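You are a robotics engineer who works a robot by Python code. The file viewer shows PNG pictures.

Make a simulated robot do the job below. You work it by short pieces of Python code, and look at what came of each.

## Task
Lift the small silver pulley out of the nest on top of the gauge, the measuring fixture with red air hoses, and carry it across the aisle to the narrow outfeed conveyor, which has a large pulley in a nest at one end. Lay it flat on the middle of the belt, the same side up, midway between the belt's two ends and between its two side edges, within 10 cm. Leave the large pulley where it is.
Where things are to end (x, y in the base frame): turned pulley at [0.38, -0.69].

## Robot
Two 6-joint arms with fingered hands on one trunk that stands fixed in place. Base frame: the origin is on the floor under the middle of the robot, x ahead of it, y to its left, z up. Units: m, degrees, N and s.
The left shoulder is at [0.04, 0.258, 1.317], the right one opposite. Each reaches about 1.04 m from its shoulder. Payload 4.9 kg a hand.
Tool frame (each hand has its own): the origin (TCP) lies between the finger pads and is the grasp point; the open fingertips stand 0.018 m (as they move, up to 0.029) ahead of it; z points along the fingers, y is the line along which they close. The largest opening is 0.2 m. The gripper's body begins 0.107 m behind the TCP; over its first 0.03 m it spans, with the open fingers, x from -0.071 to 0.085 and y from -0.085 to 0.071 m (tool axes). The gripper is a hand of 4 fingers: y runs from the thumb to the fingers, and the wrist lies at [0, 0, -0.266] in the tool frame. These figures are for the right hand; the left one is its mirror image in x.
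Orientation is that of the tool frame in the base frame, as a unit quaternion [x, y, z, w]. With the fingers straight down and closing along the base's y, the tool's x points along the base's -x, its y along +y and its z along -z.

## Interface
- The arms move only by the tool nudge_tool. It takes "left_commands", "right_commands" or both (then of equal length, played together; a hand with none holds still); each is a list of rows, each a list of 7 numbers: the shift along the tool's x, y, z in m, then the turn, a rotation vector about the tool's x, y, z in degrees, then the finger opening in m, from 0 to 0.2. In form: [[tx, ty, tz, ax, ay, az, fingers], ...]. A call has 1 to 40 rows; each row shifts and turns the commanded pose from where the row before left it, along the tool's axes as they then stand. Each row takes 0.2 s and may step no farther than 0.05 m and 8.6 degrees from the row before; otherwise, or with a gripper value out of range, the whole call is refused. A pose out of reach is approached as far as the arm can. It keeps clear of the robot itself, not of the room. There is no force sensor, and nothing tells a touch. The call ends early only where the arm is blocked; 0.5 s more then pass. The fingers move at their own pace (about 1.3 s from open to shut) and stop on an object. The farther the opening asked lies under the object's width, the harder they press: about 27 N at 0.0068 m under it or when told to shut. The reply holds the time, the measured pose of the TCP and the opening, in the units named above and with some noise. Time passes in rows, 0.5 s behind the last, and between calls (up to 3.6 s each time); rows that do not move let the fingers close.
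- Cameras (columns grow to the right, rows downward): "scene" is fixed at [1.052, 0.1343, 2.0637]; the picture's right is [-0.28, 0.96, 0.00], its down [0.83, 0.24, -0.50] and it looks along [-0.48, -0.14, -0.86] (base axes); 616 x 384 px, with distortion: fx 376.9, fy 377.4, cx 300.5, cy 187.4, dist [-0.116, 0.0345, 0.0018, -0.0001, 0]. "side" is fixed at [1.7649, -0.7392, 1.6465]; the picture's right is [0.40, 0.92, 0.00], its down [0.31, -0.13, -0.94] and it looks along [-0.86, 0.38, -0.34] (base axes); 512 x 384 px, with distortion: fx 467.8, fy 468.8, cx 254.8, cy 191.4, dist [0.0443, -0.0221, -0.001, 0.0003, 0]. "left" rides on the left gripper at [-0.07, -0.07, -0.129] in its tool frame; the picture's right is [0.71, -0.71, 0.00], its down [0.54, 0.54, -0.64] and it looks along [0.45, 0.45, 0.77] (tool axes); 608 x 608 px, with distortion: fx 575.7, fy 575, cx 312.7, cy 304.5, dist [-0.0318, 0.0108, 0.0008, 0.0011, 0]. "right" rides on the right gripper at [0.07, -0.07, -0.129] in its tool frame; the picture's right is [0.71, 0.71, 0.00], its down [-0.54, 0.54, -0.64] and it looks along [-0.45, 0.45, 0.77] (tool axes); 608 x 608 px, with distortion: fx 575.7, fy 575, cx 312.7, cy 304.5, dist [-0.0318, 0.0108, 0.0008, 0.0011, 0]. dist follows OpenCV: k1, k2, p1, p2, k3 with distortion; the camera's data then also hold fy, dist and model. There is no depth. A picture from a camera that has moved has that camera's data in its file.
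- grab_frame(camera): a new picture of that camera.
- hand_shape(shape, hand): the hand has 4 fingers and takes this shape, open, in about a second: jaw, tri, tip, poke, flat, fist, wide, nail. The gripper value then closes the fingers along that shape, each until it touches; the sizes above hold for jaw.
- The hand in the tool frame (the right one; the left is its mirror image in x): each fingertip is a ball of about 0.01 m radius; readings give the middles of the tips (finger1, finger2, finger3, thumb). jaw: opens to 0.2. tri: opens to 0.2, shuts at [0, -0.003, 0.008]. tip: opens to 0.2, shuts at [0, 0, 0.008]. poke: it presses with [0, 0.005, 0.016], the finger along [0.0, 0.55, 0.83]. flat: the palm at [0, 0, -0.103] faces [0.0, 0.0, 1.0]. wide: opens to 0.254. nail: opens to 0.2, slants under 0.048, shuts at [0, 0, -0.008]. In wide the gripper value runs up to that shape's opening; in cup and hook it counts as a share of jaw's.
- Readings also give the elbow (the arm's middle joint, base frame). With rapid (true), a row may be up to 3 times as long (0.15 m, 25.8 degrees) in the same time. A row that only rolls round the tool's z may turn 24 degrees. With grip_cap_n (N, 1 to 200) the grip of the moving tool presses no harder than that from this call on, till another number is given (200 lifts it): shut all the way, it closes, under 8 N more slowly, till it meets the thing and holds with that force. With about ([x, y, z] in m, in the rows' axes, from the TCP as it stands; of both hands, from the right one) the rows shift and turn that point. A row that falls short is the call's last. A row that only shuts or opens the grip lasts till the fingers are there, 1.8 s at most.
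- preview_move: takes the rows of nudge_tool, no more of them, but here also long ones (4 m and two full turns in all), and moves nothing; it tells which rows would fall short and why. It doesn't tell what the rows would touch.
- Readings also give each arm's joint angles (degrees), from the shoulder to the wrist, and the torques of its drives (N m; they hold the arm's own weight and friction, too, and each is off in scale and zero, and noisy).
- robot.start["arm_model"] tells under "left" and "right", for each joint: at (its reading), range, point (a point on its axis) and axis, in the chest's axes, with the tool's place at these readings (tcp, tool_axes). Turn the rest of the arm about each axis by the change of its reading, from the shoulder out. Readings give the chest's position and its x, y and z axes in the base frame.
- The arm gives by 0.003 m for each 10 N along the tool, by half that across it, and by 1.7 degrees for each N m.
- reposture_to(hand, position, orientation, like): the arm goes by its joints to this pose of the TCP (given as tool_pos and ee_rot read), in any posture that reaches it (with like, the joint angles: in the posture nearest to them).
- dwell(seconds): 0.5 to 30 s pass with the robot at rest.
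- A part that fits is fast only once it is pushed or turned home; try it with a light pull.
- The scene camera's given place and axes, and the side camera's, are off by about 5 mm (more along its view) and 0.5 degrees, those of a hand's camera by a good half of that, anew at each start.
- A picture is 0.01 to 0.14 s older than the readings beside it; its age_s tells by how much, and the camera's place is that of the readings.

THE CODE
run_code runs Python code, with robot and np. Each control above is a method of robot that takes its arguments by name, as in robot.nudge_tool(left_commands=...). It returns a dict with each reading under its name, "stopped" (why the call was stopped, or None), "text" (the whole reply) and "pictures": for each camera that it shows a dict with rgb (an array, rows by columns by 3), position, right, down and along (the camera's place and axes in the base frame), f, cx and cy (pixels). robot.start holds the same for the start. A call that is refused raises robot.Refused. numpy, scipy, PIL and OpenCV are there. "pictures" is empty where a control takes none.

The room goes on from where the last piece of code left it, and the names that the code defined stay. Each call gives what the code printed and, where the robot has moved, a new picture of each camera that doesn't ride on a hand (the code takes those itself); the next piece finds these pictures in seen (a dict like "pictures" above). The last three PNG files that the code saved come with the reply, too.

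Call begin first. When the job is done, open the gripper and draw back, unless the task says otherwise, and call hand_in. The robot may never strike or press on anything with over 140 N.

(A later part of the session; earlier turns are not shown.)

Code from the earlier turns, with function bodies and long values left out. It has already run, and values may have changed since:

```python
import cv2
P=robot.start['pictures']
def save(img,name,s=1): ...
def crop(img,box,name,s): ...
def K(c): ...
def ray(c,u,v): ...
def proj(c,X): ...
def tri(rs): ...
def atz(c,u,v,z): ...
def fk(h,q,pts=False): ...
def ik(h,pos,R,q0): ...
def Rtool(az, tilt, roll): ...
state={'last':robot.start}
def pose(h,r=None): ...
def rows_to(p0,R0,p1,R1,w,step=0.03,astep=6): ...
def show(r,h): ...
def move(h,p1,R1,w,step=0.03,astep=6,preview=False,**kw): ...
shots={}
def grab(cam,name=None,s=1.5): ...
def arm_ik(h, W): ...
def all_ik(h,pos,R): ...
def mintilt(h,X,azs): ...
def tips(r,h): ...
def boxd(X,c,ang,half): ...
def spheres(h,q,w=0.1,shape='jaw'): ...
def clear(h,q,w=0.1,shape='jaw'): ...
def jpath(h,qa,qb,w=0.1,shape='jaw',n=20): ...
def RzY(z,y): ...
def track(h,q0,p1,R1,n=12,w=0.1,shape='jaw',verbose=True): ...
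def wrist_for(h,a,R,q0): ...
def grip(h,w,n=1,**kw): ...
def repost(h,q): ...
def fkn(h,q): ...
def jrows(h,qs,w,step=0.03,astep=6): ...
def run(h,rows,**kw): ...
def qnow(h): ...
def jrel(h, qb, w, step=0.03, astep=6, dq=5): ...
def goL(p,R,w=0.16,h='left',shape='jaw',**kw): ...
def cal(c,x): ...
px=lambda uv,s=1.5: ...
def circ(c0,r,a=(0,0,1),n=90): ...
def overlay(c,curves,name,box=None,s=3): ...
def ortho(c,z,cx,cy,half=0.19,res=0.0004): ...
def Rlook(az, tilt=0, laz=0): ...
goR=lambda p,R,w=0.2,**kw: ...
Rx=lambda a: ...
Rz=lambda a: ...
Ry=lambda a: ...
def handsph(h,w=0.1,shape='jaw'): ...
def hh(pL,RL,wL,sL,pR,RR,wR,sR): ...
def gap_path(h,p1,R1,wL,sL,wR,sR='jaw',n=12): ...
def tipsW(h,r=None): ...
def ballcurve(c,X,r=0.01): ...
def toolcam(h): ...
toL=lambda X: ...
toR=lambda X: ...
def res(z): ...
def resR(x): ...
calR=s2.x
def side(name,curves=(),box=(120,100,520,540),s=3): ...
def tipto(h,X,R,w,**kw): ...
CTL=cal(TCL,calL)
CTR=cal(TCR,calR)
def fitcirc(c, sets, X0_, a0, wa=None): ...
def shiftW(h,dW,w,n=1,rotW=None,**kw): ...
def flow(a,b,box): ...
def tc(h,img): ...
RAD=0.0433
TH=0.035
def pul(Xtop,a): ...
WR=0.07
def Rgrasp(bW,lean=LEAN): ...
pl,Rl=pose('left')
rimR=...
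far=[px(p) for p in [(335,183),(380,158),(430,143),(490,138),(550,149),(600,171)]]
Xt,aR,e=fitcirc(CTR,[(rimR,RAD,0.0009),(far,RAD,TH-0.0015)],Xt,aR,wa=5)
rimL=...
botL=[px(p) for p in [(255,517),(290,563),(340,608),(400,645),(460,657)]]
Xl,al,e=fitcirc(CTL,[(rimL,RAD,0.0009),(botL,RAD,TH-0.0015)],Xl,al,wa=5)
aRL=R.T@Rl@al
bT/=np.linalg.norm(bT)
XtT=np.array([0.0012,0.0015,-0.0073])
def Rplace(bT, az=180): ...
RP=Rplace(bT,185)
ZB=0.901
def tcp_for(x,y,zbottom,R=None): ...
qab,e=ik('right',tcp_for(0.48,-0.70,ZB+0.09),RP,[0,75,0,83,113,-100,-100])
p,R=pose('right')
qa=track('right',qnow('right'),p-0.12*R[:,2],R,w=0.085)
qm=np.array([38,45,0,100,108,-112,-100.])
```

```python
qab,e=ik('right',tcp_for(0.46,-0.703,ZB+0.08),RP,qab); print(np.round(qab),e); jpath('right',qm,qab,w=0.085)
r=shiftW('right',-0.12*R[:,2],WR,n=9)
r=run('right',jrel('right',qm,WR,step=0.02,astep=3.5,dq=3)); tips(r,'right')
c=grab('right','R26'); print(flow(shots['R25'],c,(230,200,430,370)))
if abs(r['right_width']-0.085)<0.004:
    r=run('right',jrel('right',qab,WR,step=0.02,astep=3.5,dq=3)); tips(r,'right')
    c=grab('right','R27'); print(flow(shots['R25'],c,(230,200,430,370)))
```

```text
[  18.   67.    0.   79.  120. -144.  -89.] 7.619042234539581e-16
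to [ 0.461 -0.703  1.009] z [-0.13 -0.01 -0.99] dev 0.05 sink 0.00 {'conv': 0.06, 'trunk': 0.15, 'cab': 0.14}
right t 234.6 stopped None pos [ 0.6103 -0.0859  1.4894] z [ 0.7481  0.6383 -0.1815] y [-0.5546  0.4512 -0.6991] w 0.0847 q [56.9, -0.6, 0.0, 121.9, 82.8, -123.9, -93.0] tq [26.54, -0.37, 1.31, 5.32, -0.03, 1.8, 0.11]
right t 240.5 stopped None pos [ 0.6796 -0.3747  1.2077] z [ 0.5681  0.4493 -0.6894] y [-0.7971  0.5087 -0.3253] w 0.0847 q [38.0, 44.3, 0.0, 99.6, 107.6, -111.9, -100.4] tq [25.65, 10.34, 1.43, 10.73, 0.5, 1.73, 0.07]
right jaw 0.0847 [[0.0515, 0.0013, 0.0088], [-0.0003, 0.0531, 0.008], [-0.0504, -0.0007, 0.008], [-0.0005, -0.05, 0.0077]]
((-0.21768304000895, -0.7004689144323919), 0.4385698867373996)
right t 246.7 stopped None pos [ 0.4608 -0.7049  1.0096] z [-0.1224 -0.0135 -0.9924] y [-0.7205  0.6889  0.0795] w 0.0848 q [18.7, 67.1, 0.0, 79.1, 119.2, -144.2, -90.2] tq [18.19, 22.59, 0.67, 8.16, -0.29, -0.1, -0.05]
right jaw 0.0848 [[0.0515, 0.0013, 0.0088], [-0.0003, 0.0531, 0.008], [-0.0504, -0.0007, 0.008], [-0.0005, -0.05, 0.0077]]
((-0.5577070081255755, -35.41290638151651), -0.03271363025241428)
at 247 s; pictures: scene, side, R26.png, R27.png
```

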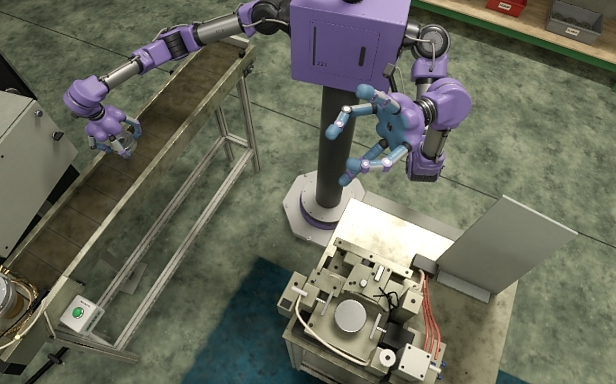

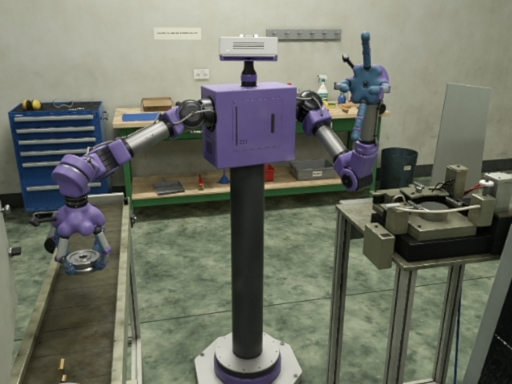

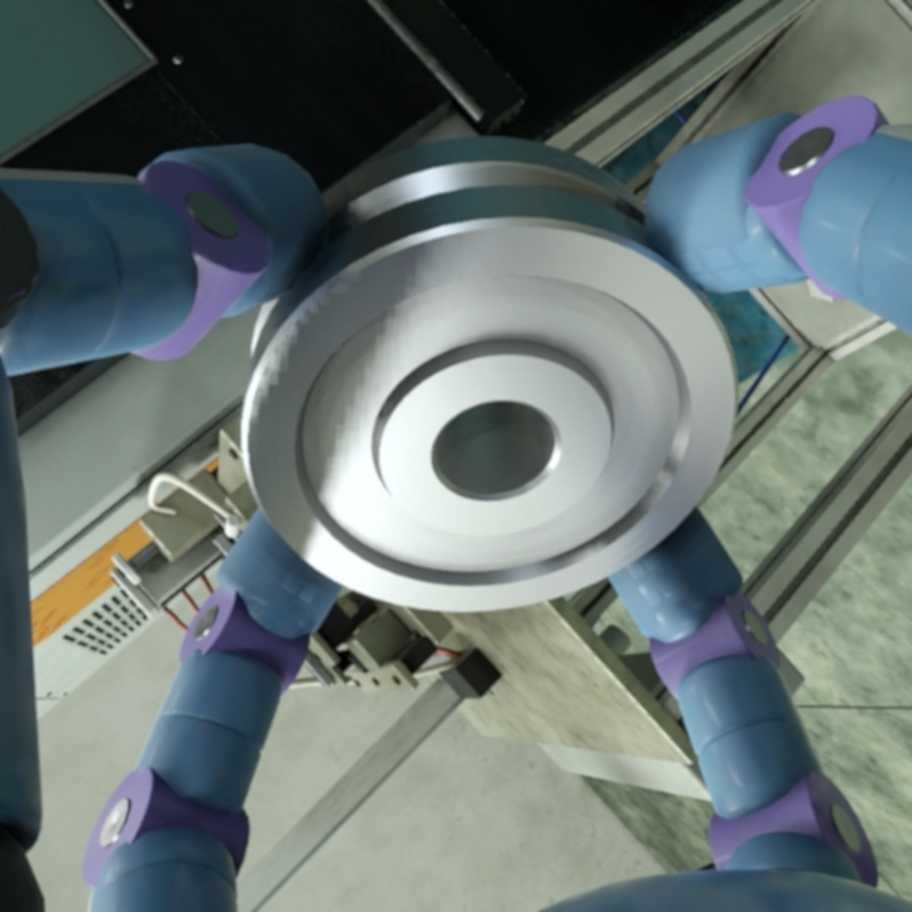

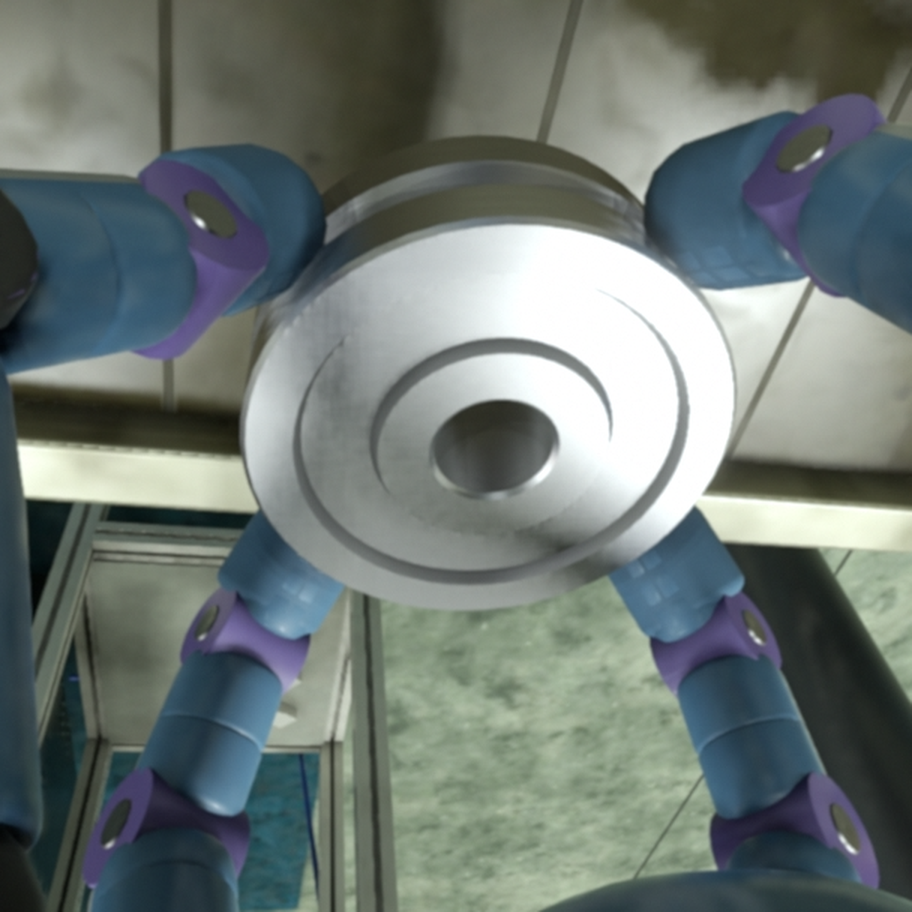

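```python
c=cal(shots['R27'],calR)
for z in [0.896,0.90,0.904]:
    A=[atz(c,*px(uv),z) for uv in [(165,10),(169,400),(576,10),(545,130),(812,288),(735,445)]]
    u=np.array([0.9848,-0.1736,0]); print(z,[round(float(a@u),4) for a in A])
XP,YP=0.422,-0.702
q=track('right',qnow('right'),tcp_for(XP,YP,ZB+0.015),RP,w=0.085)
move('right',tcp_for(XP,YP,ZB+0.015),RP,WR,step=0.008,preview=True)
r=move('right',tcp_for(XP+0.012,YP,ZB+0.04),RP,WR,step=0.008)
r=move('right',tcp_for(XP,YP,ZB+0.015),RP,WR,step=0.005)
grab('right','R28'); crop(grab('side')['rgb'],(30,220,150,310),'b.png',8)
```

```text
0.896 [0.6474, 0.6477, 0.5465, 0.5468, 0.4459, 0.4463]
0.9 [0.6468, 0.6471, 0.5476, 0.5479, 0.4487, 0.4491]
0.904 [0.6462, 0.6465, 0.5487, 0.549, 0.4515, 0.4519]
track end [  -5.   81.    0.   84.  116. -111. -106.] err 0.0000 maxstep 3 {'conv': -0.0, 'cab': 0.14}
every row is in reach
right fingertips at the last pose, as now bent (base frame): [[0.386, -0.738, 0.94], [0.385, -0.664, 0.94], [0.458, -0.665, 0.93], [0.459, -0.737, 0.932]]
right t 248.6 stopped None pos [ 0.4363 -0.7025  0.9676] z [-0.1343 -0.0152 -0.9908] y [-0.7078  0.7013  0.0851] w 0.0847 q [4.5, 74.8, 0.0, 82.8, 116.2, -124.5, -99.0] tq [15.87, 23.4, 0.32, 4.23, -0.28, -0.22, 0.04]
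right t 250.1 stopped None pos [ 0.4234 -0.7011  0.9444] z [-0.1274 -0.0062 -0.9918] y [-0.7124  0.6964  0.0871] w 0.0846 q [-5.4, 81.1, 0.0, 84.2, 116.5, -110.8, -105.6] tq [15.92, 23.25, 0.8, 2.06, -0.15, -0.15, 0.1]
at 250 s; pictures: scene, side, R28.png, b.png
```

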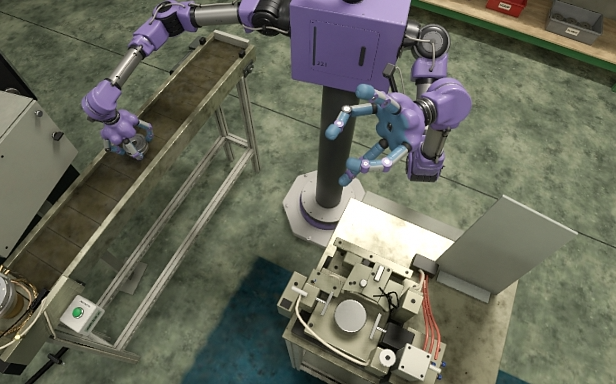

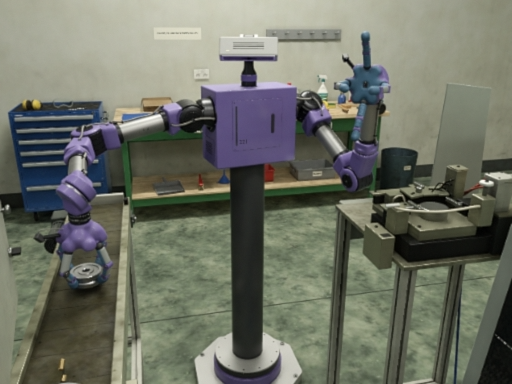

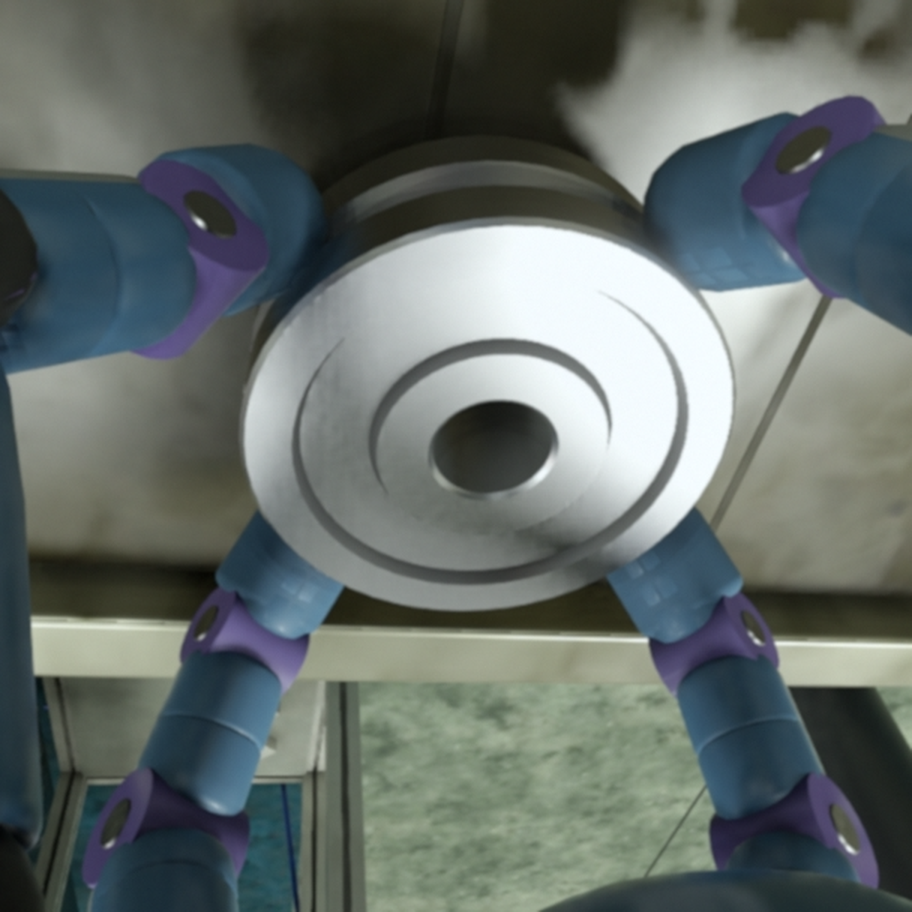

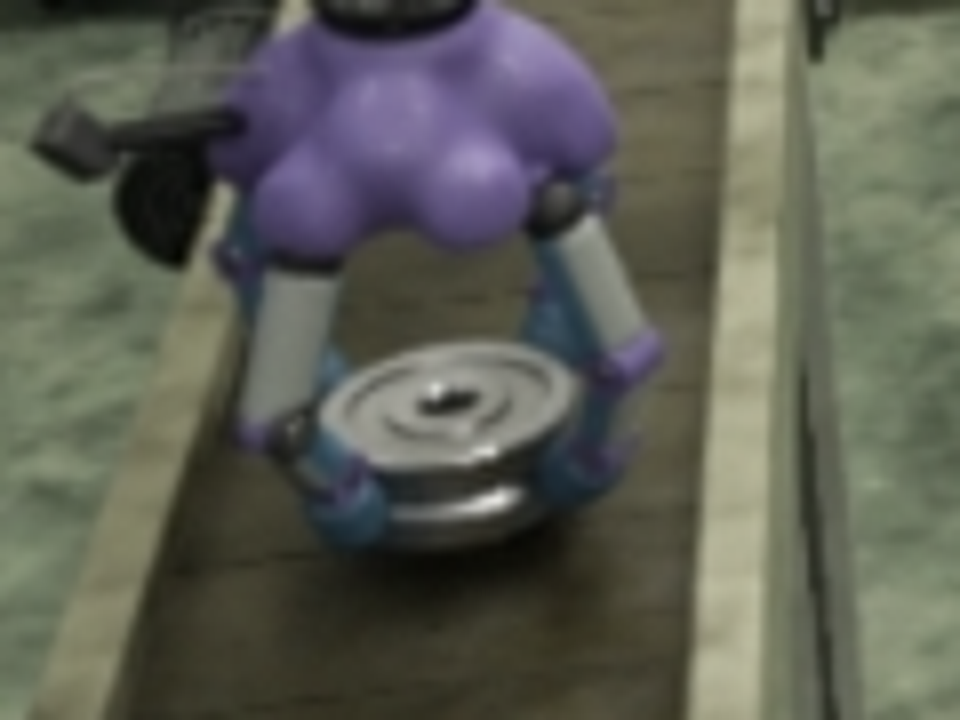

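```python
def tq(h,n=3):
    T=[]
    for i in range(n):
        r=robot.dwell(seconds=0.5); state['last']=r; T.append(r[h+'_joint torques'])
    return np.mean(T,0)
r=shiftW('right',[0,0,-0.006],WR,n=2); base=tq('right'); print('base',base)
for i in range(8):
    r=shiftW('right',[0,0,-0.002],WR); t=tq('right',2); p,R=pose('right')
    print(i,'bottom z %.4f'%((p+R@(XtT+TH*bT))[2]),'dtq',t-base)
    if t[1]-base[1]<-1.7: break
tips(state['last'],'right')
grab('right','R29'); crop(grab('side')['rgb'],(30,220,150,310),'b.png',8)
```

```text
right t 250.9 stopped None pos [ 0.4217 -0.7013  0.9371] z [-0.1274 -0.0062 -0.9918] y [-0.7124  0.6964  0.0871] w 0.0846 q [-4.6, 79.6, 0.0, 83.8, 115.4, -111.6, -105.6] tq [15.27, 22.96, 0.62, 2.5, -0.32, -0.09, 0.07]
base [15.32   23.8433  1.0133  3.0667 -0.2167 -0.15    0.06  ]
right t 253.0 stopped None pos [ 0.4231 -0.7015  0.9371] z [-0.1274 -0.0062 -0.9918] y [-0.7124  0.6964  0.0871] w 0.0846 q [-4.5, 79.2, 0.0, 83.7, 115.1, -111.7, -105.7] tq [15.2, 23.34, 0.9, 2.26, -0.3, -0.12, 0.06]
0 bottom z 0.9093 dtq [-0.04   -0.4233 -0.3483  0.2633 -0.0233 -0.05    0.005 ]
right t 254.7 stopped None pos [ 0.4235 -0.7009  0.9332] z [-0.1274 -0.0062 -0.9918] y [-0.7124  0.6964  0.0871] w 0.0846 q [-4.8, 79.2, 0.0, 83.8, 114.8, -111.3, -105.8] tq [15.48, 23.67, 0.87, 2.66, -0.23, -0.2, 0.05]
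1 bottom z 0.9057 dtq [ 0.055  -0.3683 -0.2483 -0.1867 -0.0583  0.      0.06  ]
right t 256.1 stopped None pos [ 0.422  -0.7011  0.9321] z [-0.1282 -0.0044 -0.9917] y [-0.7122  0.6963  0.089 ] w 0.0846 q [-4.7, 78.8, 0.0, 83.6, 114.6, -111.4, -105.8] tq [16.06, 23.57, 1.11, 3.2, -0.3, -0.17, 0.1]
2 bottom z 0.9049 dtq [ 0.08   -0.0333 -0.0533  0.3283 -0.0233 -0.     -0.01  ]
right t 257.6 stopped None pos [ 0.4232 -0.7019  0.9303] z [-0.1263 -0.0036 -0.992 ] y [-0.7123  0.6963  0.0882] w 0.0846 q [-4.2, 78.3, 0.0, 83.3, 114.2, -111.9, -105.9] tq [14.91, 23.04, 0.69, 3.07, -0.12, 0.08, 0.1]
3 bottom z 0.9029 dtq [-0.555  -0.7333 -0.2283  0.3433 -0.0183  0.205   0.08  ]
right t 259.0 stopped None pos [ 0.4235 -0.7022  0.9298] z [-0.1227 -0.0022 -0.9924] y [-0.7139  0.6949  0.0867] w 0.0845 q [-4.2, 78.2, 0.0, 83.2, 114.2, -111.6, -106.3] tq [14.14, 21.76, 0.95, 2.56, -0.17, 0.36, 0.1]
4 bottom z 0.9023 dtq [-1.195  -2.2733 -0.0433  0.3433  0.0017  0.66    0.055 ]
right jaw 0.0845 [[0.0522, 0.0006, 0.0081], [0.0011, 0.0535, 0.008], [-0.0504, -0.0007, 0.008], [-0.0005, -0.05, 0.0077]]
at 260 s; pictures: scene, side, R29.png, b.png
```

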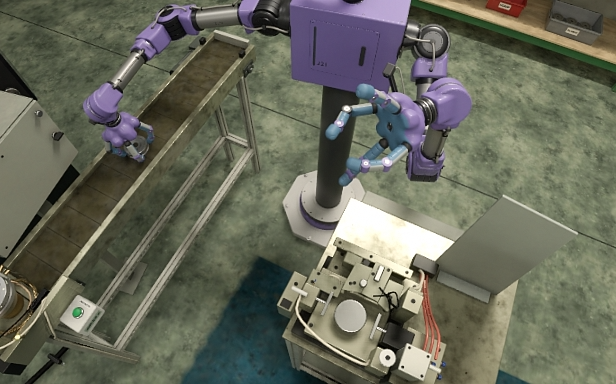

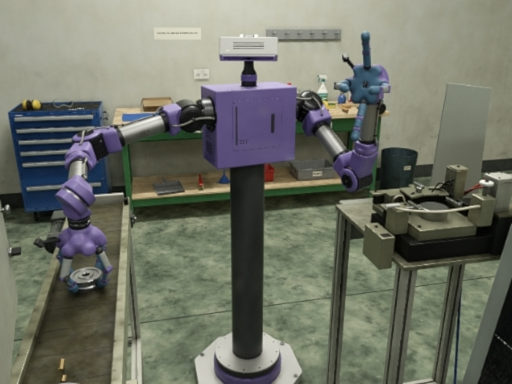

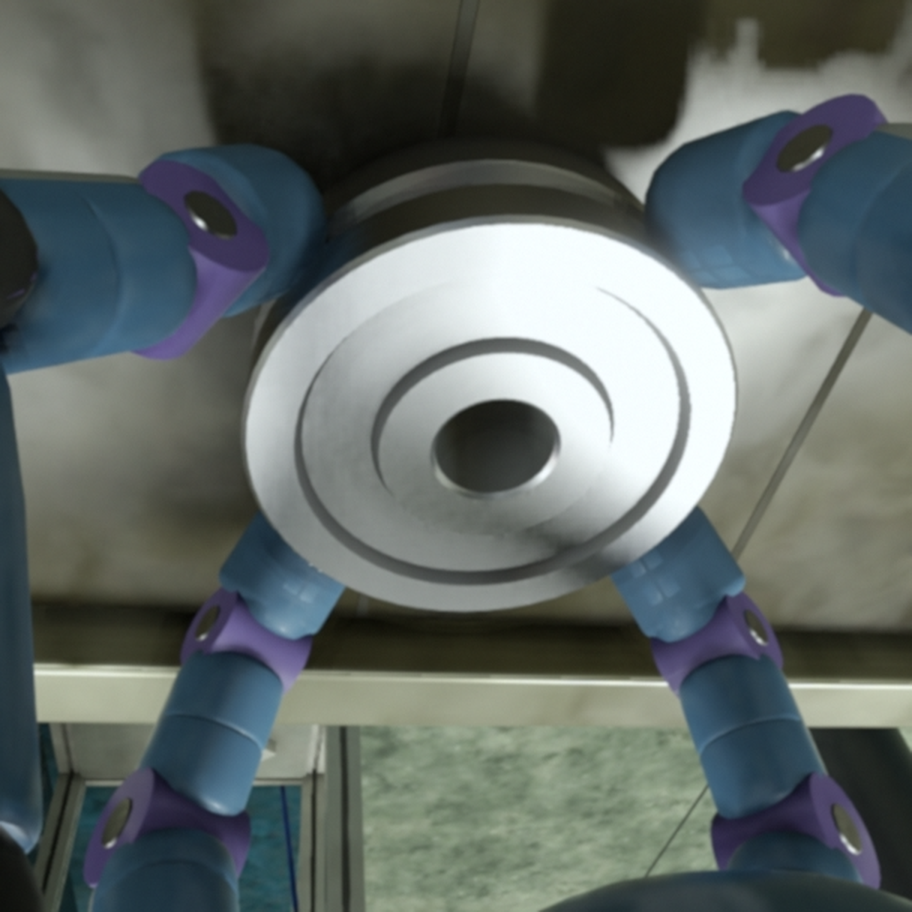

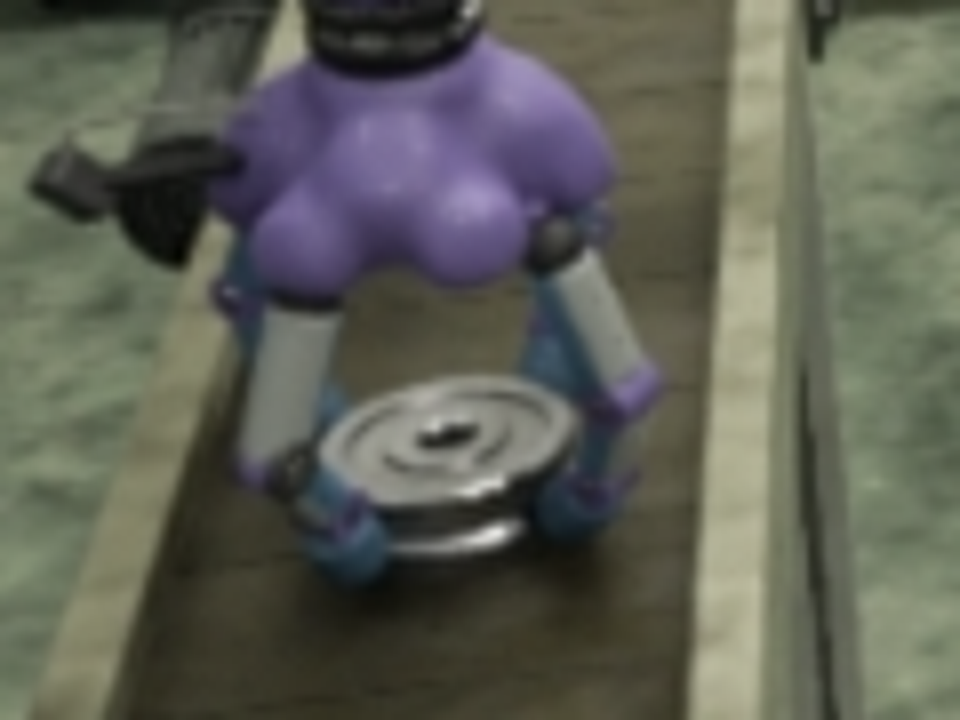

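```python
grip('right',0.09); r=robot.dwell(seconds=0.5); state['last']=r
grip('right',0.122); r=robot.dwell(seconds=0.5); state['last']=r; tips(r,'right')
grab('right','R30'); state['R30']=r
r=shiftW('right',[0.007,0,0.04],0.122,n=8)
r=shiftW('right',[0.02,0,0.035],0.122,n=4)
grab('right','R31'); state['R31']=r; crop(grab('side')['rgb'],(30,220,150,310),'b.png',8)
```

```text
right jaw 0.0896 [[0.0561, -0.0002, 0.0081], [0.0004, 0.0562, 0.0083], [-0.0529, 0.0002, 0.0082], [0.0003, -0.0534, 0.008]]
right jaw 0.122 [[0.0712, -0.0002, 0.0078], [-0.0003, 0.0698, 0.0078], [-0.0707, 0.0003, 0.0085], [0.0001, -0.0713, 0.0083]]
right jaw 0.122 [[0.0712, -0.0002, 0.0078], [-0.0003, 0.0698, 0.0078], [-0.0707, 0.0003, 0.0085], [0.0001, -0.0713, 0.0083]]
right t 264.6 stopped None pos [ 0.4294 -0.7001  0.9681] z [-0.1263 -0.0036 -0.992 ] y [-0.7123  0.6963  0.0882] w 0.122 q [-1.3, 80.3, 0.0, 84.0, 118.3, -116.5, -102.9] tq [13.64, 21.79, 1.36, 2.03, -0.14, 0.0, 0.05]
right t 265.9 stopped None pos [ 0.4508 -0.7013  1.0033] z [-0.1263 -0.0036 -0.992 ] y [-0.7123  0.6963  0.0882] w 0.122 q [13.3, 71.2, 0.0, 81.1, 119.9, -137.2, -92.8] tq [15.71, 20.67, 0.63, 5.36, -0.27, -0.05, 0.19]
at 266 s; pictures: scene, side, R30.png, R31.png, b.png
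```

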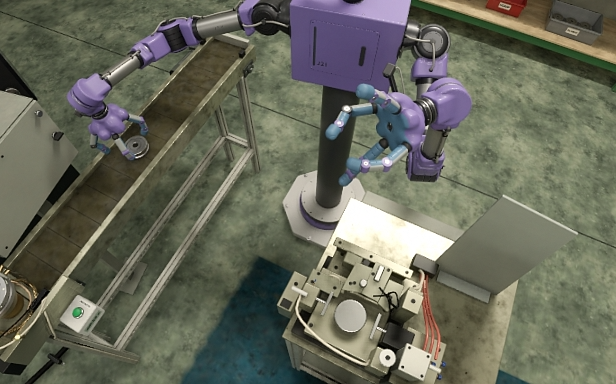

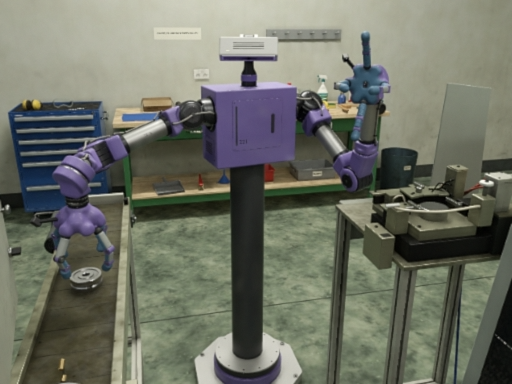

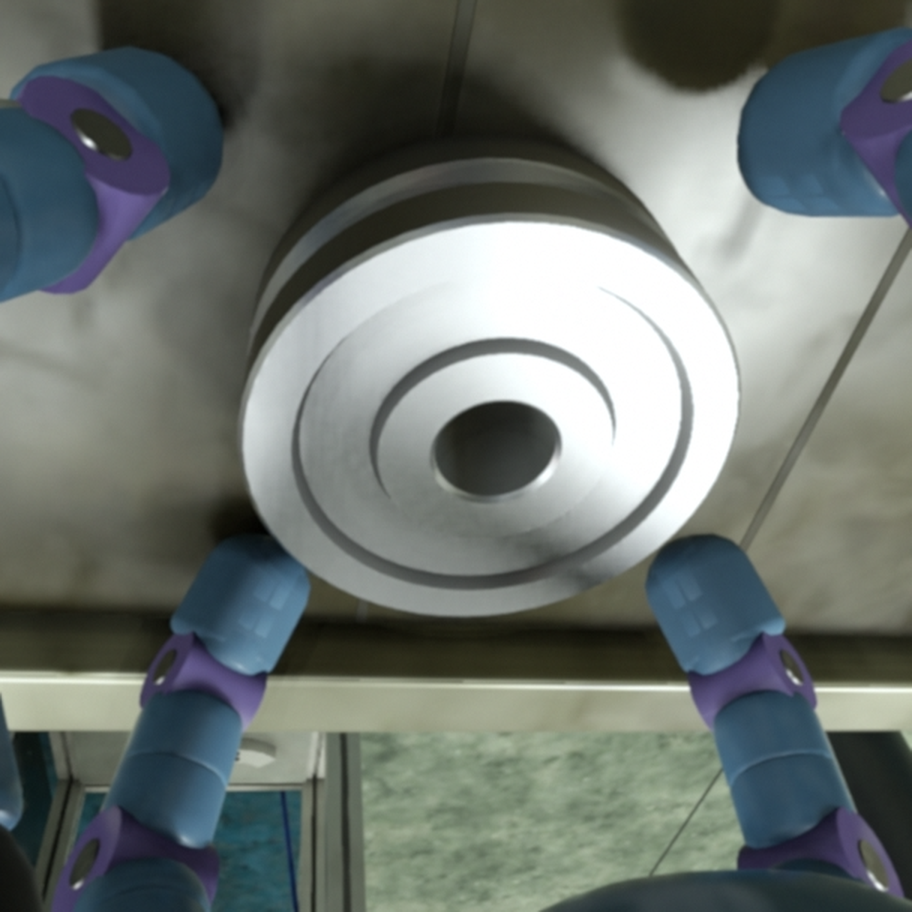

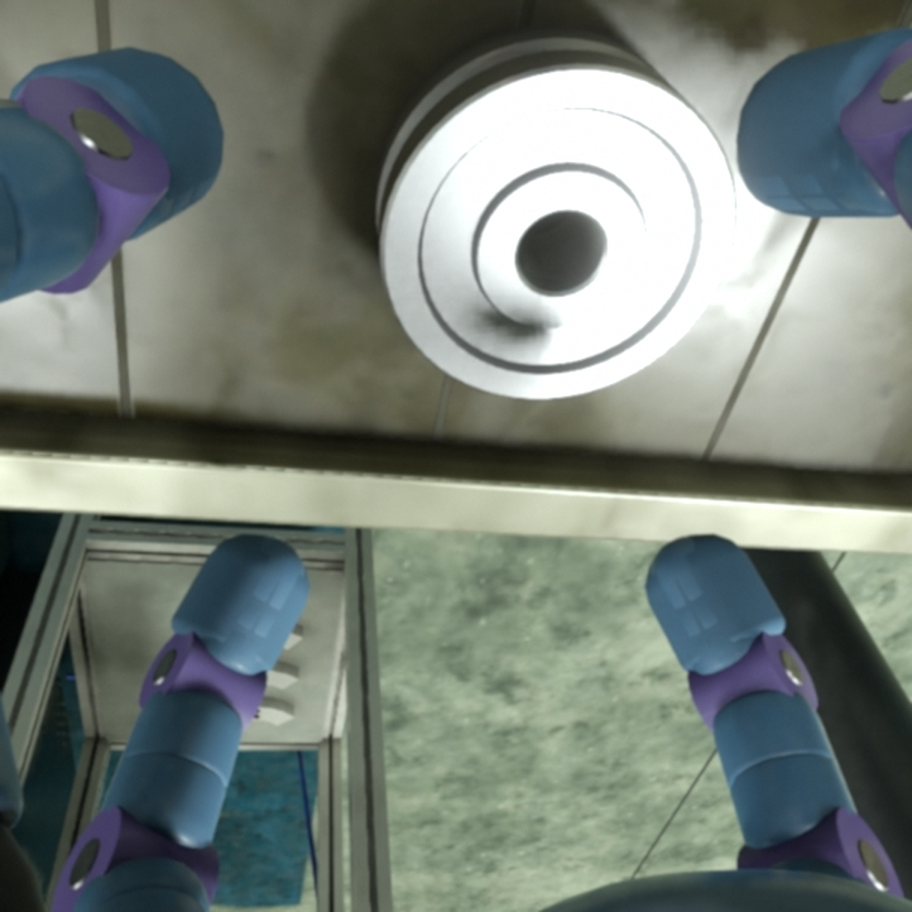

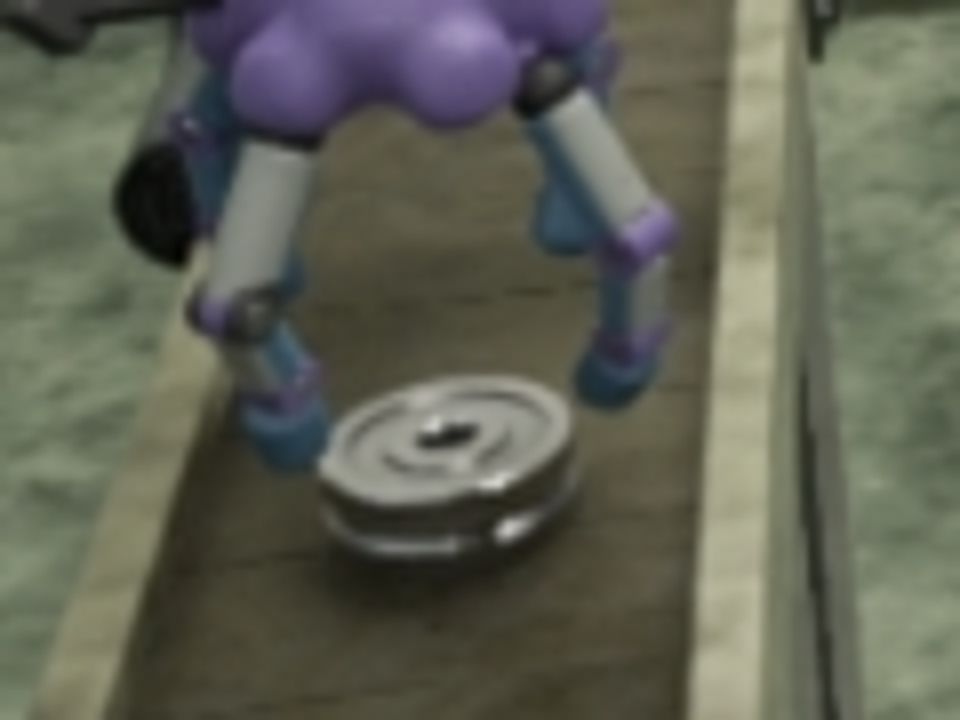

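```python
print('hand camera:',atz(cal(shots['R31'],calR),*px((561,253)),0.9365), tri([ray(cal(shots['R31'],calR),*px((561,253))),ray(cal(shots['R30'],calR),*px((497,450)))]))
qend=np.array([35,50,0,105,108,-105,-100.])
jpath('right',qnow('right'),qend,w=0.2)
r=shiftW('right',[0.03,0.0,0.03],0.122,n=3,rotW=Ry(-6))
r=run('right',jrel('right',qend,0.122))
grip('right',0.2)
print(clear('left',qnow('left'),0.2,'tip'))
grip('left',0.2)
r=robot.dwell(seconds=3); state['last']=r
s_=grab('scene'); d_=grab('side')
crop(s_['rgb'],(0,20,270,384),'a.png',3)
save(np.hstack([cv2.resize(P['scene']['rgb'][230:384,0:110],None,fx=4,fy=4),cv2.resize(s_['rgb'][230:384,0:110],None,fx=4,fy=4)]),'b.png')
save(np.hstack([cv2.resize(P['scene']['rgb'][230:384,270:450],None,fx=4,fy=4),cv2.resize(s_['rgb'][230:384,270:450],None,fx=4,fy=4)]),'c.png')
X,e=tri([ray(s_,136.5,146),ray(d_,85.5,274)]); print('fixed cameras:',X,e)
print(proj(s_,[0.423,-0.701,0.9365]),proj(d_,[0.423,-0.701,0.9365]))
```

```text
hand camera: [ 0.4197 -0.7006  0.9365] (array([ 0.4182, -0.6969,  0.9289]), [np.float64(0.00044839477249546524), np.float64(0.0004483947724954211)])
to [ 0.662 -0.373  1.227] z [ 0.61  0.44 -0.66] dev 0.05 sink 0.00 {'conv': 0.05, 'trunk': 0.15, 'cab': 0.14}
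right t 266.9 stopped None pos [ 0.4797 -0.701   1.0323] z [-0.026  -0.0001 -0.9997] y [-0.7166  0.6972  0.0186] w 0.122 q [17.4, 71.2, 0.0, 81.0, 118.2, -134.1, -95.0] tq [15.64, 19.75, 0.77, 5.42, -0.24, -0.02, 0.05]
right t 271.1 stopped None pos [ 0.6638 -0.3713  1.2268] z [ 0.6155  0.4337 -0.658 ] y [-0.7657  0.5268 -0.3691] w 0.122 q [35.1, 49.4, 0.0, 105.3, 107.1, -105.1, -99.8] tq [20.77, 11.43, 0.72, 7.26, 0.13, 1.08, -0.08]
right jaw 0.2 [[0.1088, -0.0005, 0.0077], [0.0005, 0.1101, 0.0078], [-0.11, -0.0001, 0.0075], [0.0, -0.11, 0.0084]]
{'panel': 0.15184667878577612, 'table': 0.114146202235546, 'gauge': 0.09975281748089974, 'posts': 0.2258816278216259, 'conv': 0.8107144691775804, 'trunk': 0.07898662908035825, 'head': 0.21606779935389386, 'col': 0.17211750891637523, 'cab': 0.973961376157728, 'cab2': 0.3102470843225138}
left tip 0.1991 [[-0.1464, -0.0005, -0.0124], [0.0008, 0.1083, 0.0082], [0.1472, -0.0008, -0.0132], [-0.0007, -0.1112, 0.0078]]
fixed cameras: [ 0.4158 -0.7034  0.9333] [np.float64(0.004105662145170177), np.float64(0.0041056621451702555)]
[[135.1652 146.2377]] [[ 87.5466 274.884 ]]
at 277 s; pictures: scene, side, a.png, b.png, c.png
```

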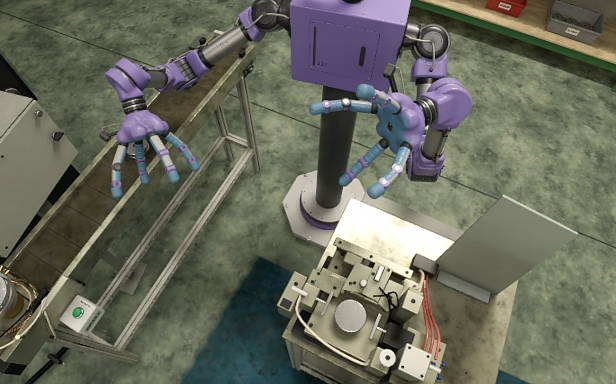

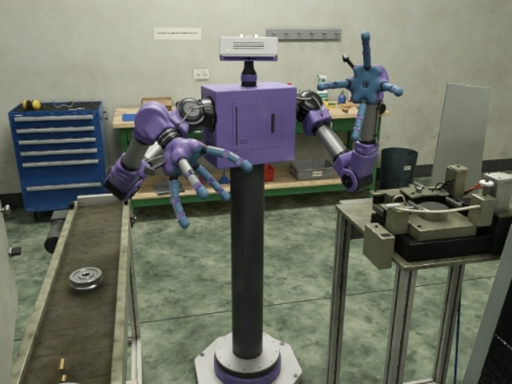

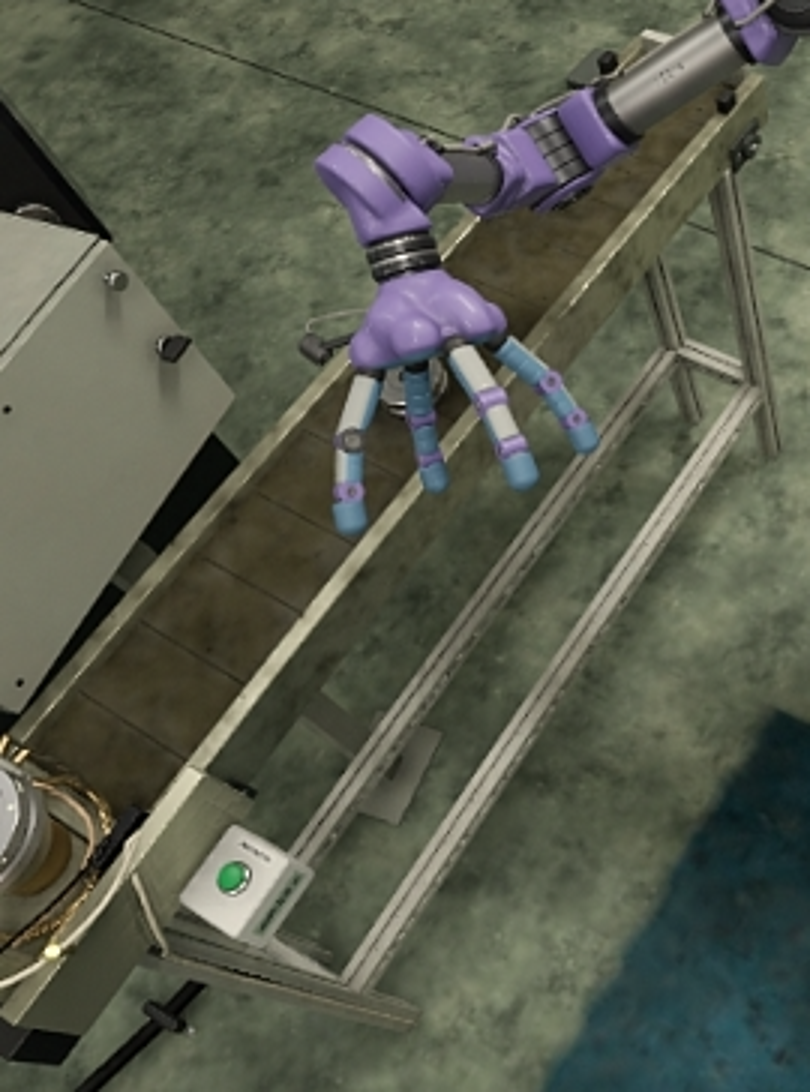

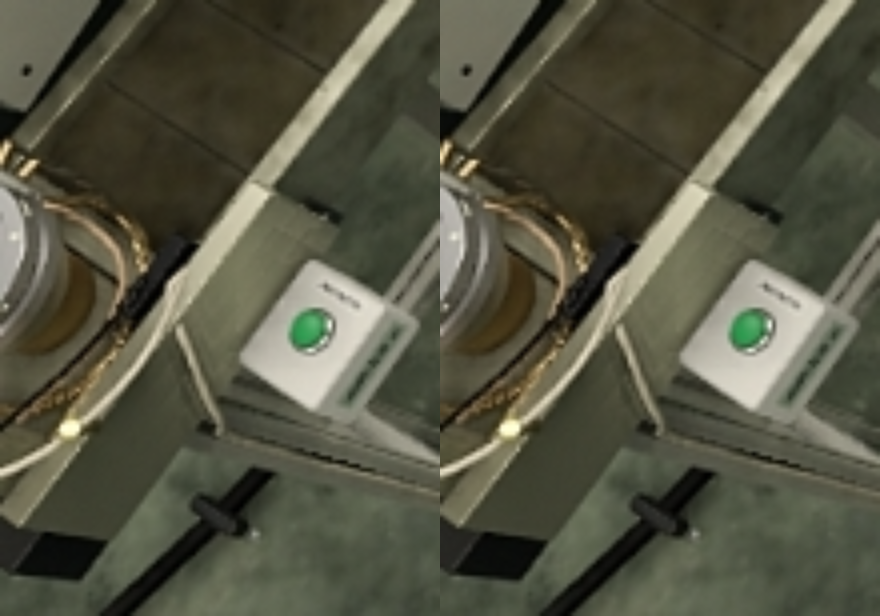

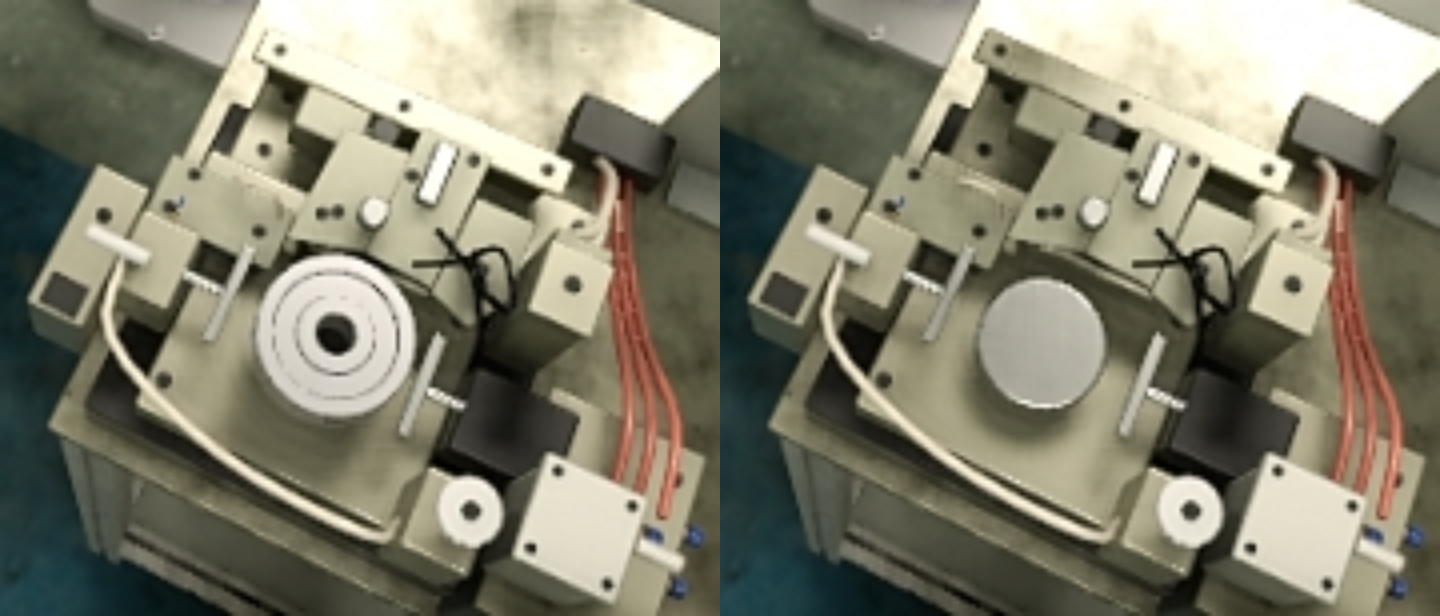

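Request:
hand_in()

```text
Handed in.
```

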